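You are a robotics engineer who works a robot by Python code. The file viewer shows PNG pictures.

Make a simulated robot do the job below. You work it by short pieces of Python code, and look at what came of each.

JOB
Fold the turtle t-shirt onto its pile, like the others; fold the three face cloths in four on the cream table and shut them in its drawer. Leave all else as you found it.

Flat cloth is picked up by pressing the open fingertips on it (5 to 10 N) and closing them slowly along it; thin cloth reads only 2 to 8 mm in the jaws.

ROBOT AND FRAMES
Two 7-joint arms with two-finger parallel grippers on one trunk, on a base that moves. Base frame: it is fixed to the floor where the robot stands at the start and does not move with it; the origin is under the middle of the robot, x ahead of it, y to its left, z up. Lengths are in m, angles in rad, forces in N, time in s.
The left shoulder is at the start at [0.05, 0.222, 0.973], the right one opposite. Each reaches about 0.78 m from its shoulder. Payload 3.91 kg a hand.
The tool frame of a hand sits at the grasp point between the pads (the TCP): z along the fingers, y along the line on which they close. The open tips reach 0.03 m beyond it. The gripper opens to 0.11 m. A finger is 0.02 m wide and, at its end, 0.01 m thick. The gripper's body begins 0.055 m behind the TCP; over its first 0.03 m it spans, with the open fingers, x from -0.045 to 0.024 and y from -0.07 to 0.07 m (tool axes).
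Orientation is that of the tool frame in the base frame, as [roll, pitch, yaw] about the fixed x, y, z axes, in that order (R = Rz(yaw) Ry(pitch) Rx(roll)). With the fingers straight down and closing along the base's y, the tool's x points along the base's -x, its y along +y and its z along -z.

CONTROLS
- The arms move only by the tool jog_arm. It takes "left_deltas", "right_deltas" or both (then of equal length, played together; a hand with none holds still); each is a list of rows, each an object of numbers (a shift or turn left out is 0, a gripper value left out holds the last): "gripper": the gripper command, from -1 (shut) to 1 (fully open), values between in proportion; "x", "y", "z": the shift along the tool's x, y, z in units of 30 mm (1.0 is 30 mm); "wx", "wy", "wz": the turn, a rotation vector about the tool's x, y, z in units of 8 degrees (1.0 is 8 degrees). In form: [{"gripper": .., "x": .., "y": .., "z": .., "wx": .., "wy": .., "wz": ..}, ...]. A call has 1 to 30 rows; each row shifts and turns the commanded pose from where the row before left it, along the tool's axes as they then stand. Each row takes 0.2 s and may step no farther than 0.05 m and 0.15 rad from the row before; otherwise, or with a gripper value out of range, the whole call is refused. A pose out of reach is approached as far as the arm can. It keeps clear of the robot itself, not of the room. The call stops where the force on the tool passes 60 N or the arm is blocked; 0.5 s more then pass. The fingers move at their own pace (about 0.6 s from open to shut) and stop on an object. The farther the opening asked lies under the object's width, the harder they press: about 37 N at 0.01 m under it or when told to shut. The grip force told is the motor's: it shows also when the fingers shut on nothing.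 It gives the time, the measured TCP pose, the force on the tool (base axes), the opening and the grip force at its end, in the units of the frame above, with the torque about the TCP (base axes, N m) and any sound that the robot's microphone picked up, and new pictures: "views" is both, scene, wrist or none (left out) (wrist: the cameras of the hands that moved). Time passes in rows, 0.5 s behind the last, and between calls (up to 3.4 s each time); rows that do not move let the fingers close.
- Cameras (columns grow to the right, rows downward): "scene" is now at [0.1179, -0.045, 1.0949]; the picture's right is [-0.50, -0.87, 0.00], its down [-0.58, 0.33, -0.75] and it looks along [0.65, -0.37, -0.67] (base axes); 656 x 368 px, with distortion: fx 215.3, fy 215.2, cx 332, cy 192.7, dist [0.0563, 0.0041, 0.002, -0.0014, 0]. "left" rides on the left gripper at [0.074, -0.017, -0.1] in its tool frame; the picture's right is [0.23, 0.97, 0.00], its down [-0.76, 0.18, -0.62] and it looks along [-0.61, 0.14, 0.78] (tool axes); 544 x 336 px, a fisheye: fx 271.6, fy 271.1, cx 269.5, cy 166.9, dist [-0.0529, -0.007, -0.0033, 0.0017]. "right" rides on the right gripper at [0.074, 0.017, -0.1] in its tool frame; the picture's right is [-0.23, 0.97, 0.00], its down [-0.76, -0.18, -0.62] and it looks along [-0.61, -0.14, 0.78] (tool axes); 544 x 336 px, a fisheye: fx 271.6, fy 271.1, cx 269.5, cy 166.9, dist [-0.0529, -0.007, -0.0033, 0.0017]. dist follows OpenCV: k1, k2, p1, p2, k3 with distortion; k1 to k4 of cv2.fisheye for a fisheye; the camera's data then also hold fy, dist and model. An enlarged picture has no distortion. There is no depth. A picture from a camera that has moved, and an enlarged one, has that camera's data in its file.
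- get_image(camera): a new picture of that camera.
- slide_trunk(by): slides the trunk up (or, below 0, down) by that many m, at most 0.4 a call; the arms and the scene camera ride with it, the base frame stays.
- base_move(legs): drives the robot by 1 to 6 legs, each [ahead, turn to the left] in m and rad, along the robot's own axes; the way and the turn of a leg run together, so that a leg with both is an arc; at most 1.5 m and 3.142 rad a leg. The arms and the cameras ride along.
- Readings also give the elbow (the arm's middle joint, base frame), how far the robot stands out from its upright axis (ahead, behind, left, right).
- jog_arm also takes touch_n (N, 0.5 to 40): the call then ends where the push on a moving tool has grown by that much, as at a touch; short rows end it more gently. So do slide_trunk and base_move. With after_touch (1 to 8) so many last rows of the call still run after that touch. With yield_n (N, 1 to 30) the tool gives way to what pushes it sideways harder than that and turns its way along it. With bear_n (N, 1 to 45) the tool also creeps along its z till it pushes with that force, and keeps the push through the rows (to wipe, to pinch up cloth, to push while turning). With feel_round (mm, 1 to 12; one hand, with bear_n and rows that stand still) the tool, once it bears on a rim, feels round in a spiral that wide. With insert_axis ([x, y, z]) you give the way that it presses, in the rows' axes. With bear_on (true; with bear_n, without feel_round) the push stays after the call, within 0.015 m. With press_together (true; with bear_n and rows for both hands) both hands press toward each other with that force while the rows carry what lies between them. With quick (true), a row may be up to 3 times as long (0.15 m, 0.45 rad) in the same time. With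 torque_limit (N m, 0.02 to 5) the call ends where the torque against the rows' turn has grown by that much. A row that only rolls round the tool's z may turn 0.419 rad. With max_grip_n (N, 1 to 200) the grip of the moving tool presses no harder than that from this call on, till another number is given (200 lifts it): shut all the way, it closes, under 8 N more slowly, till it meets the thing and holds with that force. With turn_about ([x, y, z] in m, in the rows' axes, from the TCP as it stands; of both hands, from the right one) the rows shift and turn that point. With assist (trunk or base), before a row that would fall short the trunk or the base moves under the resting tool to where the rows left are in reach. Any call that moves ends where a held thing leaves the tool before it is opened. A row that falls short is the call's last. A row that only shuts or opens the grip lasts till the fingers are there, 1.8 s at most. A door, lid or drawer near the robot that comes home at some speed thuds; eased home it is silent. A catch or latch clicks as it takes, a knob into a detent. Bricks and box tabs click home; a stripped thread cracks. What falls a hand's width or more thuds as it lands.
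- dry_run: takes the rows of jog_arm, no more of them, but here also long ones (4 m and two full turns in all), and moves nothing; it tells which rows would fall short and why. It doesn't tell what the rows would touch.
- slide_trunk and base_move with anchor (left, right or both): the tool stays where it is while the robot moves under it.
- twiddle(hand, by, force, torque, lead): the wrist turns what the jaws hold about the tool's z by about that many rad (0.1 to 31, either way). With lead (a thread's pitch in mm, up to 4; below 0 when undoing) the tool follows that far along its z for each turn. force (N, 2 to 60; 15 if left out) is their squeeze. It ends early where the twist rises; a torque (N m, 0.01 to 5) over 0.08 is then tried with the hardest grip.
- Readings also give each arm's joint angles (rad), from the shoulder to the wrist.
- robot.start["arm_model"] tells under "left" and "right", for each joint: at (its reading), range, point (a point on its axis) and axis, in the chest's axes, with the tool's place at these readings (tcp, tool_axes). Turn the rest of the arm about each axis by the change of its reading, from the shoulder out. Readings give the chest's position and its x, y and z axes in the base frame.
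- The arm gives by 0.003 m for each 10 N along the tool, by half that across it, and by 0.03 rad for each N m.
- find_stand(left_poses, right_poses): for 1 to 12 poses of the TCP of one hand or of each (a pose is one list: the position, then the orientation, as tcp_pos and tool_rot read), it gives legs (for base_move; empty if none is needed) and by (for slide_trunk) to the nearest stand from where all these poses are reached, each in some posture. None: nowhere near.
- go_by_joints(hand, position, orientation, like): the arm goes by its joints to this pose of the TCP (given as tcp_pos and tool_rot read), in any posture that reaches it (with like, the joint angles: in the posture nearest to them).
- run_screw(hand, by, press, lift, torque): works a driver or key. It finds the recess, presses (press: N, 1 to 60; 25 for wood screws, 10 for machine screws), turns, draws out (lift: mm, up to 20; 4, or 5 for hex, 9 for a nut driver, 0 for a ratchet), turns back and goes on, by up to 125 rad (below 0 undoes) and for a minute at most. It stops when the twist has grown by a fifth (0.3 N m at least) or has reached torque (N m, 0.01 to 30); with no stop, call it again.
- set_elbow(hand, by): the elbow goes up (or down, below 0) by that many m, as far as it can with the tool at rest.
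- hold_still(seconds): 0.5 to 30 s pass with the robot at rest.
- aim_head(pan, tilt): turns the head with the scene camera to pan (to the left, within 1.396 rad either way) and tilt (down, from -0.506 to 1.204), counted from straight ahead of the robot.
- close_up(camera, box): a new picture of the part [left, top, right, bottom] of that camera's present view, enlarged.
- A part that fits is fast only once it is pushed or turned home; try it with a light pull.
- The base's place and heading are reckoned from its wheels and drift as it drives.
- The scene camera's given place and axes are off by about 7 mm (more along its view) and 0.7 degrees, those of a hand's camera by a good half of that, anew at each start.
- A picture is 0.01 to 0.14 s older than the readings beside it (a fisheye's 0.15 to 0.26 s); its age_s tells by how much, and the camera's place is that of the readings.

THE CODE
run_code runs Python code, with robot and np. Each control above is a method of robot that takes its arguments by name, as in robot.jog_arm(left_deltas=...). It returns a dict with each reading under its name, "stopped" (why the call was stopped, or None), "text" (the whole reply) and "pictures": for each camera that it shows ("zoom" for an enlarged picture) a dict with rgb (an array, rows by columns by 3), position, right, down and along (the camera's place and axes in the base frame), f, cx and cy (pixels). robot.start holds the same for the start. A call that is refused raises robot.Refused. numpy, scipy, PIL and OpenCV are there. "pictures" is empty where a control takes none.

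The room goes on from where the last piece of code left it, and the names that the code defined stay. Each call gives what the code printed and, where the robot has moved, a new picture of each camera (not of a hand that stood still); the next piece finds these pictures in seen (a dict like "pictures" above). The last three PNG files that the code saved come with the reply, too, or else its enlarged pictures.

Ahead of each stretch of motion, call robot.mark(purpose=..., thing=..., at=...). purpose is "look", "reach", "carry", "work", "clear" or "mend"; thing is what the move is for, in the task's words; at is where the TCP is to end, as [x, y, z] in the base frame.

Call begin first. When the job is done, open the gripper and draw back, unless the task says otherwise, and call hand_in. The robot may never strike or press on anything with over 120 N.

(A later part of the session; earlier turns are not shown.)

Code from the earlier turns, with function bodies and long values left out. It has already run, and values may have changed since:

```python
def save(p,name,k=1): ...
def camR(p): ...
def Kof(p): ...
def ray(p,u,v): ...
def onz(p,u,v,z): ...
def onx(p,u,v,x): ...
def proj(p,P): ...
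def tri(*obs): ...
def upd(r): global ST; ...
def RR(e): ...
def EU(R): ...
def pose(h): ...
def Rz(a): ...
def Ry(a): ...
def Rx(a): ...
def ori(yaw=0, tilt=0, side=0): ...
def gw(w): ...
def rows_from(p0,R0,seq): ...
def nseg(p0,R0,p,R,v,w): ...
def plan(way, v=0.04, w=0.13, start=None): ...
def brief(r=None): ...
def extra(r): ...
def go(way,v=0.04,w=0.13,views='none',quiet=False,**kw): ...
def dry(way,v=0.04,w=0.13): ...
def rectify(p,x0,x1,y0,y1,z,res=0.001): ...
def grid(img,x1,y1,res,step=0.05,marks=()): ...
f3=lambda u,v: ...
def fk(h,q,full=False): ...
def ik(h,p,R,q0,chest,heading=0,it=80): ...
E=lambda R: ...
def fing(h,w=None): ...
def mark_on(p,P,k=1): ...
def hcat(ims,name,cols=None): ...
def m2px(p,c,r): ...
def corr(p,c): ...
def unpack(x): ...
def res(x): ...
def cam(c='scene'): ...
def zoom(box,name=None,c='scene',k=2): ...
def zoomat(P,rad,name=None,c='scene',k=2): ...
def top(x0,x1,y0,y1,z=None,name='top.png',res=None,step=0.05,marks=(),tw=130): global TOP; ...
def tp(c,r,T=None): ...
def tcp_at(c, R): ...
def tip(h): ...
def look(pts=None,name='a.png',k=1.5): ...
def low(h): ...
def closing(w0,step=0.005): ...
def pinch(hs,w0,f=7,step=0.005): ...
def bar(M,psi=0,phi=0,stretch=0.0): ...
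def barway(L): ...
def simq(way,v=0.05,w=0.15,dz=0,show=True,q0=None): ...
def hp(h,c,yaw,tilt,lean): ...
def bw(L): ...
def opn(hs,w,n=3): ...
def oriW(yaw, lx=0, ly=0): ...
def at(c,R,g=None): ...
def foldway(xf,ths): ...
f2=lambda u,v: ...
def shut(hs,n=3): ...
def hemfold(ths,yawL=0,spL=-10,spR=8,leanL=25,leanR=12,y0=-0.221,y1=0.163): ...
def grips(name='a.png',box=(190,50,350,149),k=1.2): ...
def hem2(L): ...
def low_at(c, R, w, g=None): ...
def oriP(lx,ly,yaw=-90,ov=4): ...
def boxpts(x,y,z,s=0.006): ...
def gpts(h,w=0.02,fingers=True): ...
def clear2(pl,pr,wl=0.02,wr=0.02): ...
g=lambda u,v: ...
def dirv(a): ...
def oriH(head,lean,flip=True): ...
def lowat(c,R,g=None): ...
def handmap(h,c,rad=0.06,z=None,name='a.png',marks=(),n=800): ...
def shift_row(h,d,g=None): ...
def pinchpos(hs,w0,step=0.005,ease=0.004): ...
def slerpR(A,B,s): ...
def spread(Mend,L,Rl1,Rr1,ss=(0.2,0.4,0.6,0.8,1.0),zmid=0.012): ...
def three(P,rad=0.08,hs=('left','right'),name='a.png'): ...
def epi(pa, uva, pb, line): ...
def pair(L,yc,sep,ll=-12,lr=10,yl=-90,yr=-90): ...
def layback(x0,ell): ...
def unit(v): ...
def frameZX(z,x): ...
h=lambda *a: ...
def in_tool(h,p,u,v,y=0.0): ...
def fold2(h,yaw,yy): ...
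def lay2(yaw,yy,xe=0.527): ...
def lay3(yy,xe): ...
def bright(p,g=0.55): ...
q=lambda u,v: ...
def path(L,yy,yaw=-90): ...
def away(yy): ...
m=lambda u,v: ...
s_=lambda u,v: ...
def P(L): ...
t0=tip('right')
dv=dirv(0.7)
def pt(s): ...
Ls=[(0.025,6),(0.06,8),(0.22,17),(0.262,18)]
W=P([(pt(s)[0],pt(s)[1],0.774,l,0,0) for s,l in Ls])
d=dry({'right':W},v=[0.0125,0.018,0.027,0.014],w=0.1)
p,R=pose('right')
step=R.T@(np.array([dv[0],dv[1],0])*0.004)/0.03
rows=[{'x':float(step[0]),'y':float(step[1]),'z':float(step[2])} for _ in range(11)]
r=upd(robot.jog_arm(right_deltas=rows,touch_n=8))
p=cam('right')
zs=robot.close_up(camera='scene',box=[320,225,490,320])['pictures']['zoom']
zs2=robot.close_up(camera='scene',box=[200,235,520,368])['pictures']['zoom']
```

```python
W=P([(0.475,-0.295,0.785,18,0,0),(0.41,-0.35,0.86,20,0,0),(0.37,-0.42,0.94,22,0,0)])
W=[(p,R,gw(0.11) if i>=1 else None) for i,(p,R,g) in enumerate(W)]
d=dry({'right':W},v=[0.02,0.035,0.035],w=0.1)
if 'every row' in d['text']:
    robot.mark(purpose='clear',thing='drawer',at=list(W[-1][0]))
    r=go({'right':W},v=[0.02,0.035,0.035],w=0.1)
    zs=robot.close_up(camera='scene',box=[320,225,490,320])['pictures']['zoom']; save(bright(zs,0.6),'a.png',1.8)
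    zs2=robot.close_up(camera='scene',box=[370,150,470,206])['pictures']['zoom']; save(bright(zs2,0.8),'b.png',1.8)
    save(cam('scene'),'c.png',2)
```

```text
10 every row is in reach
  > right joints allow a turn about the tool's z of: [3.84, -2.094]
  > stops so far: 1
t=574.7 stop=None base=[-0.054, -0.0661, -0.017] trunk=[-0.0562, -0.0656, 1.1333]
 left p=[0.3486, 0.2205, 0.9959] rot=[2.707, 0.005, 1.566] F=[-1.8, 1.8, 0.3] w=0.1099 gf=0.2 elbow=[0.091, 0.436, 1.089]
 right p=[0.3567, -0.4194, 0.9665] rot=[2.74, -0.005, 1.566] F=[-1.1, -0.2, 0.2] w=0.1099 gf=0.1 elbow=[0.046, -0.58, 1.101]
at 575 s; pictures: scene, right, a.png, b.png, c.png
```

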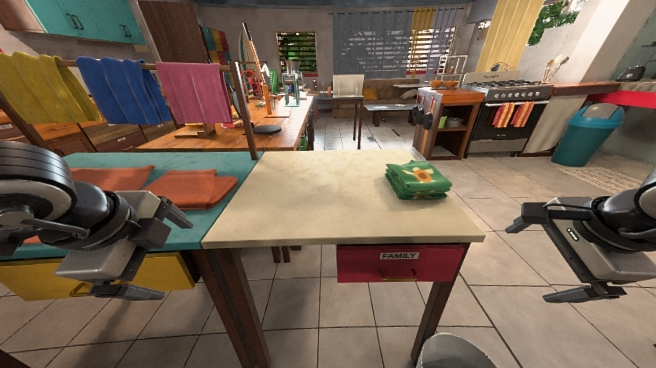

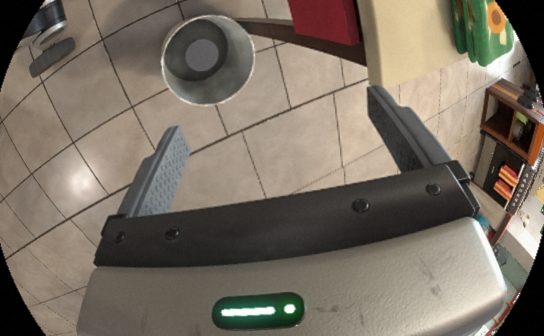

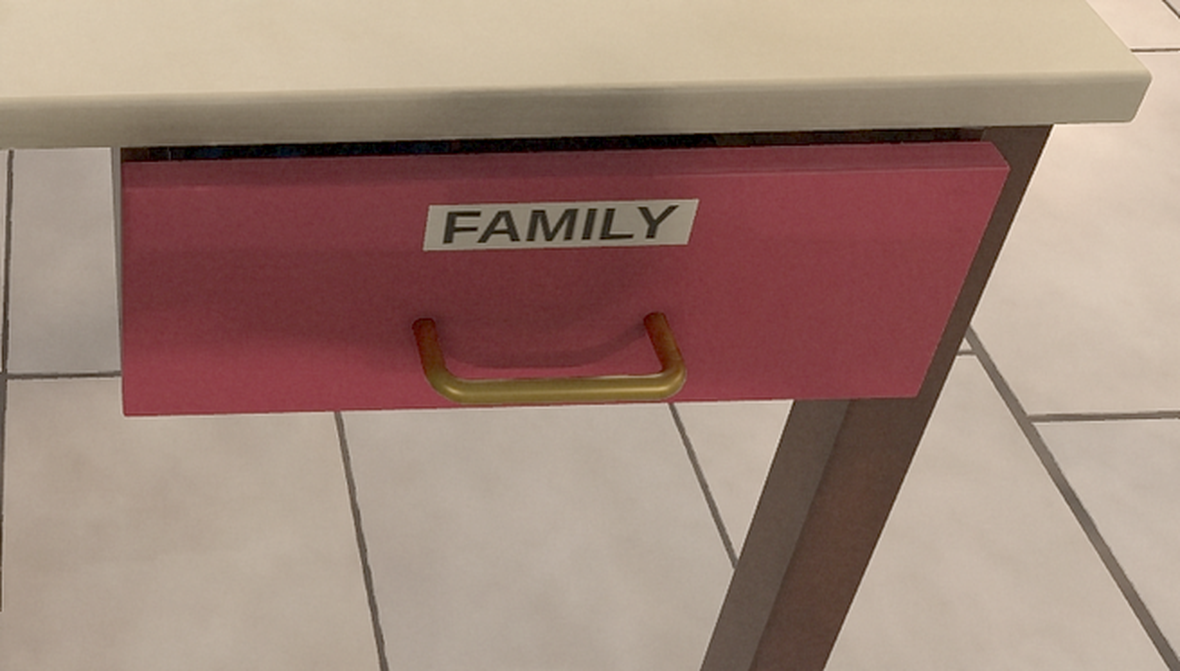

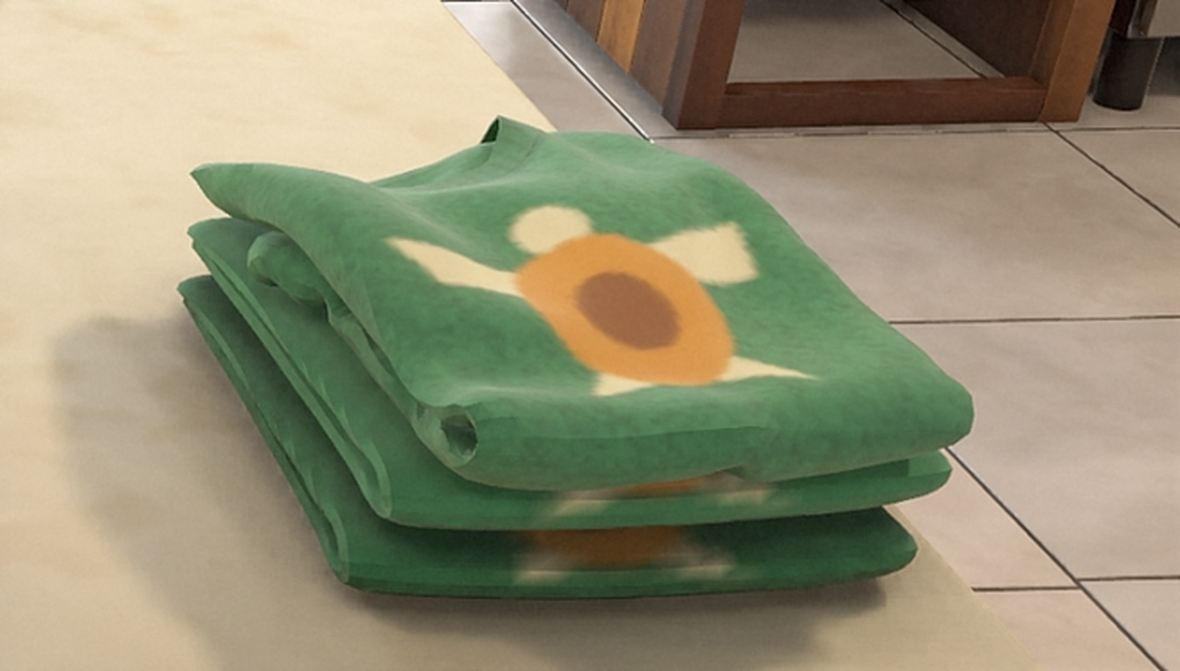

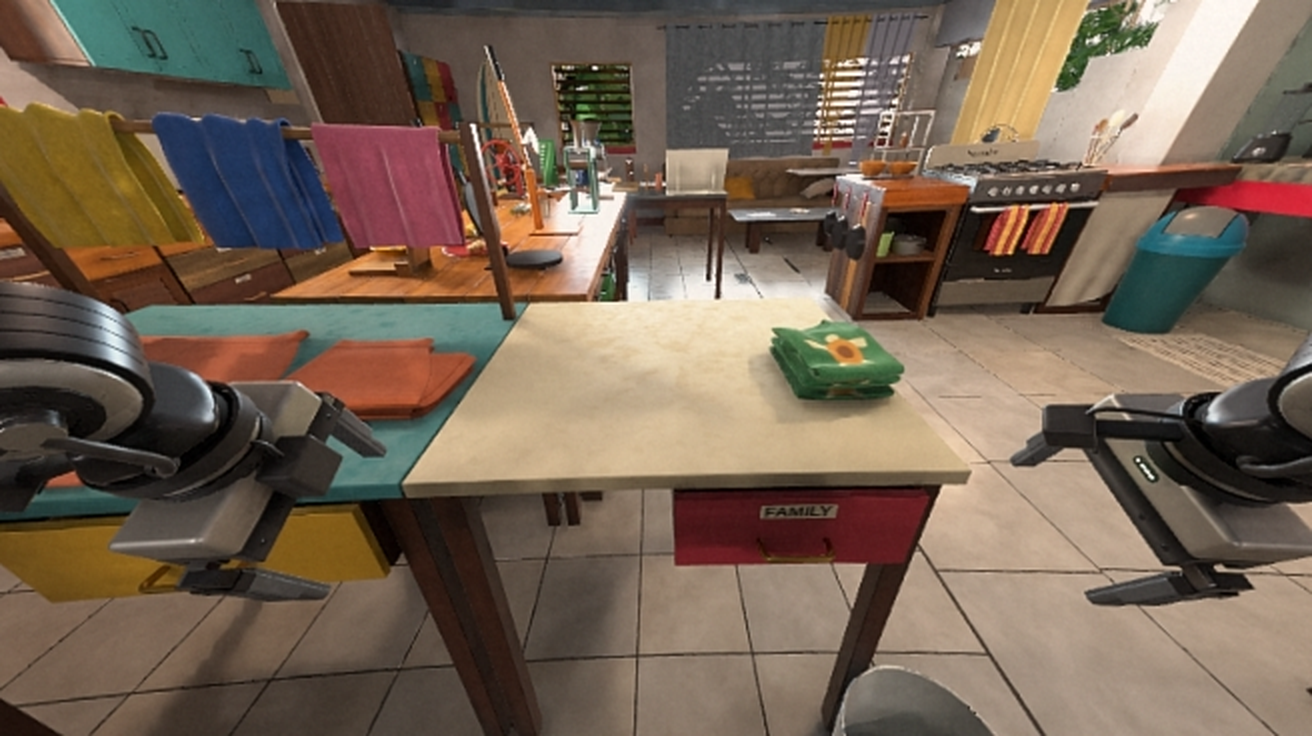

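Request:
hand_in()

```text
Handed in.
```

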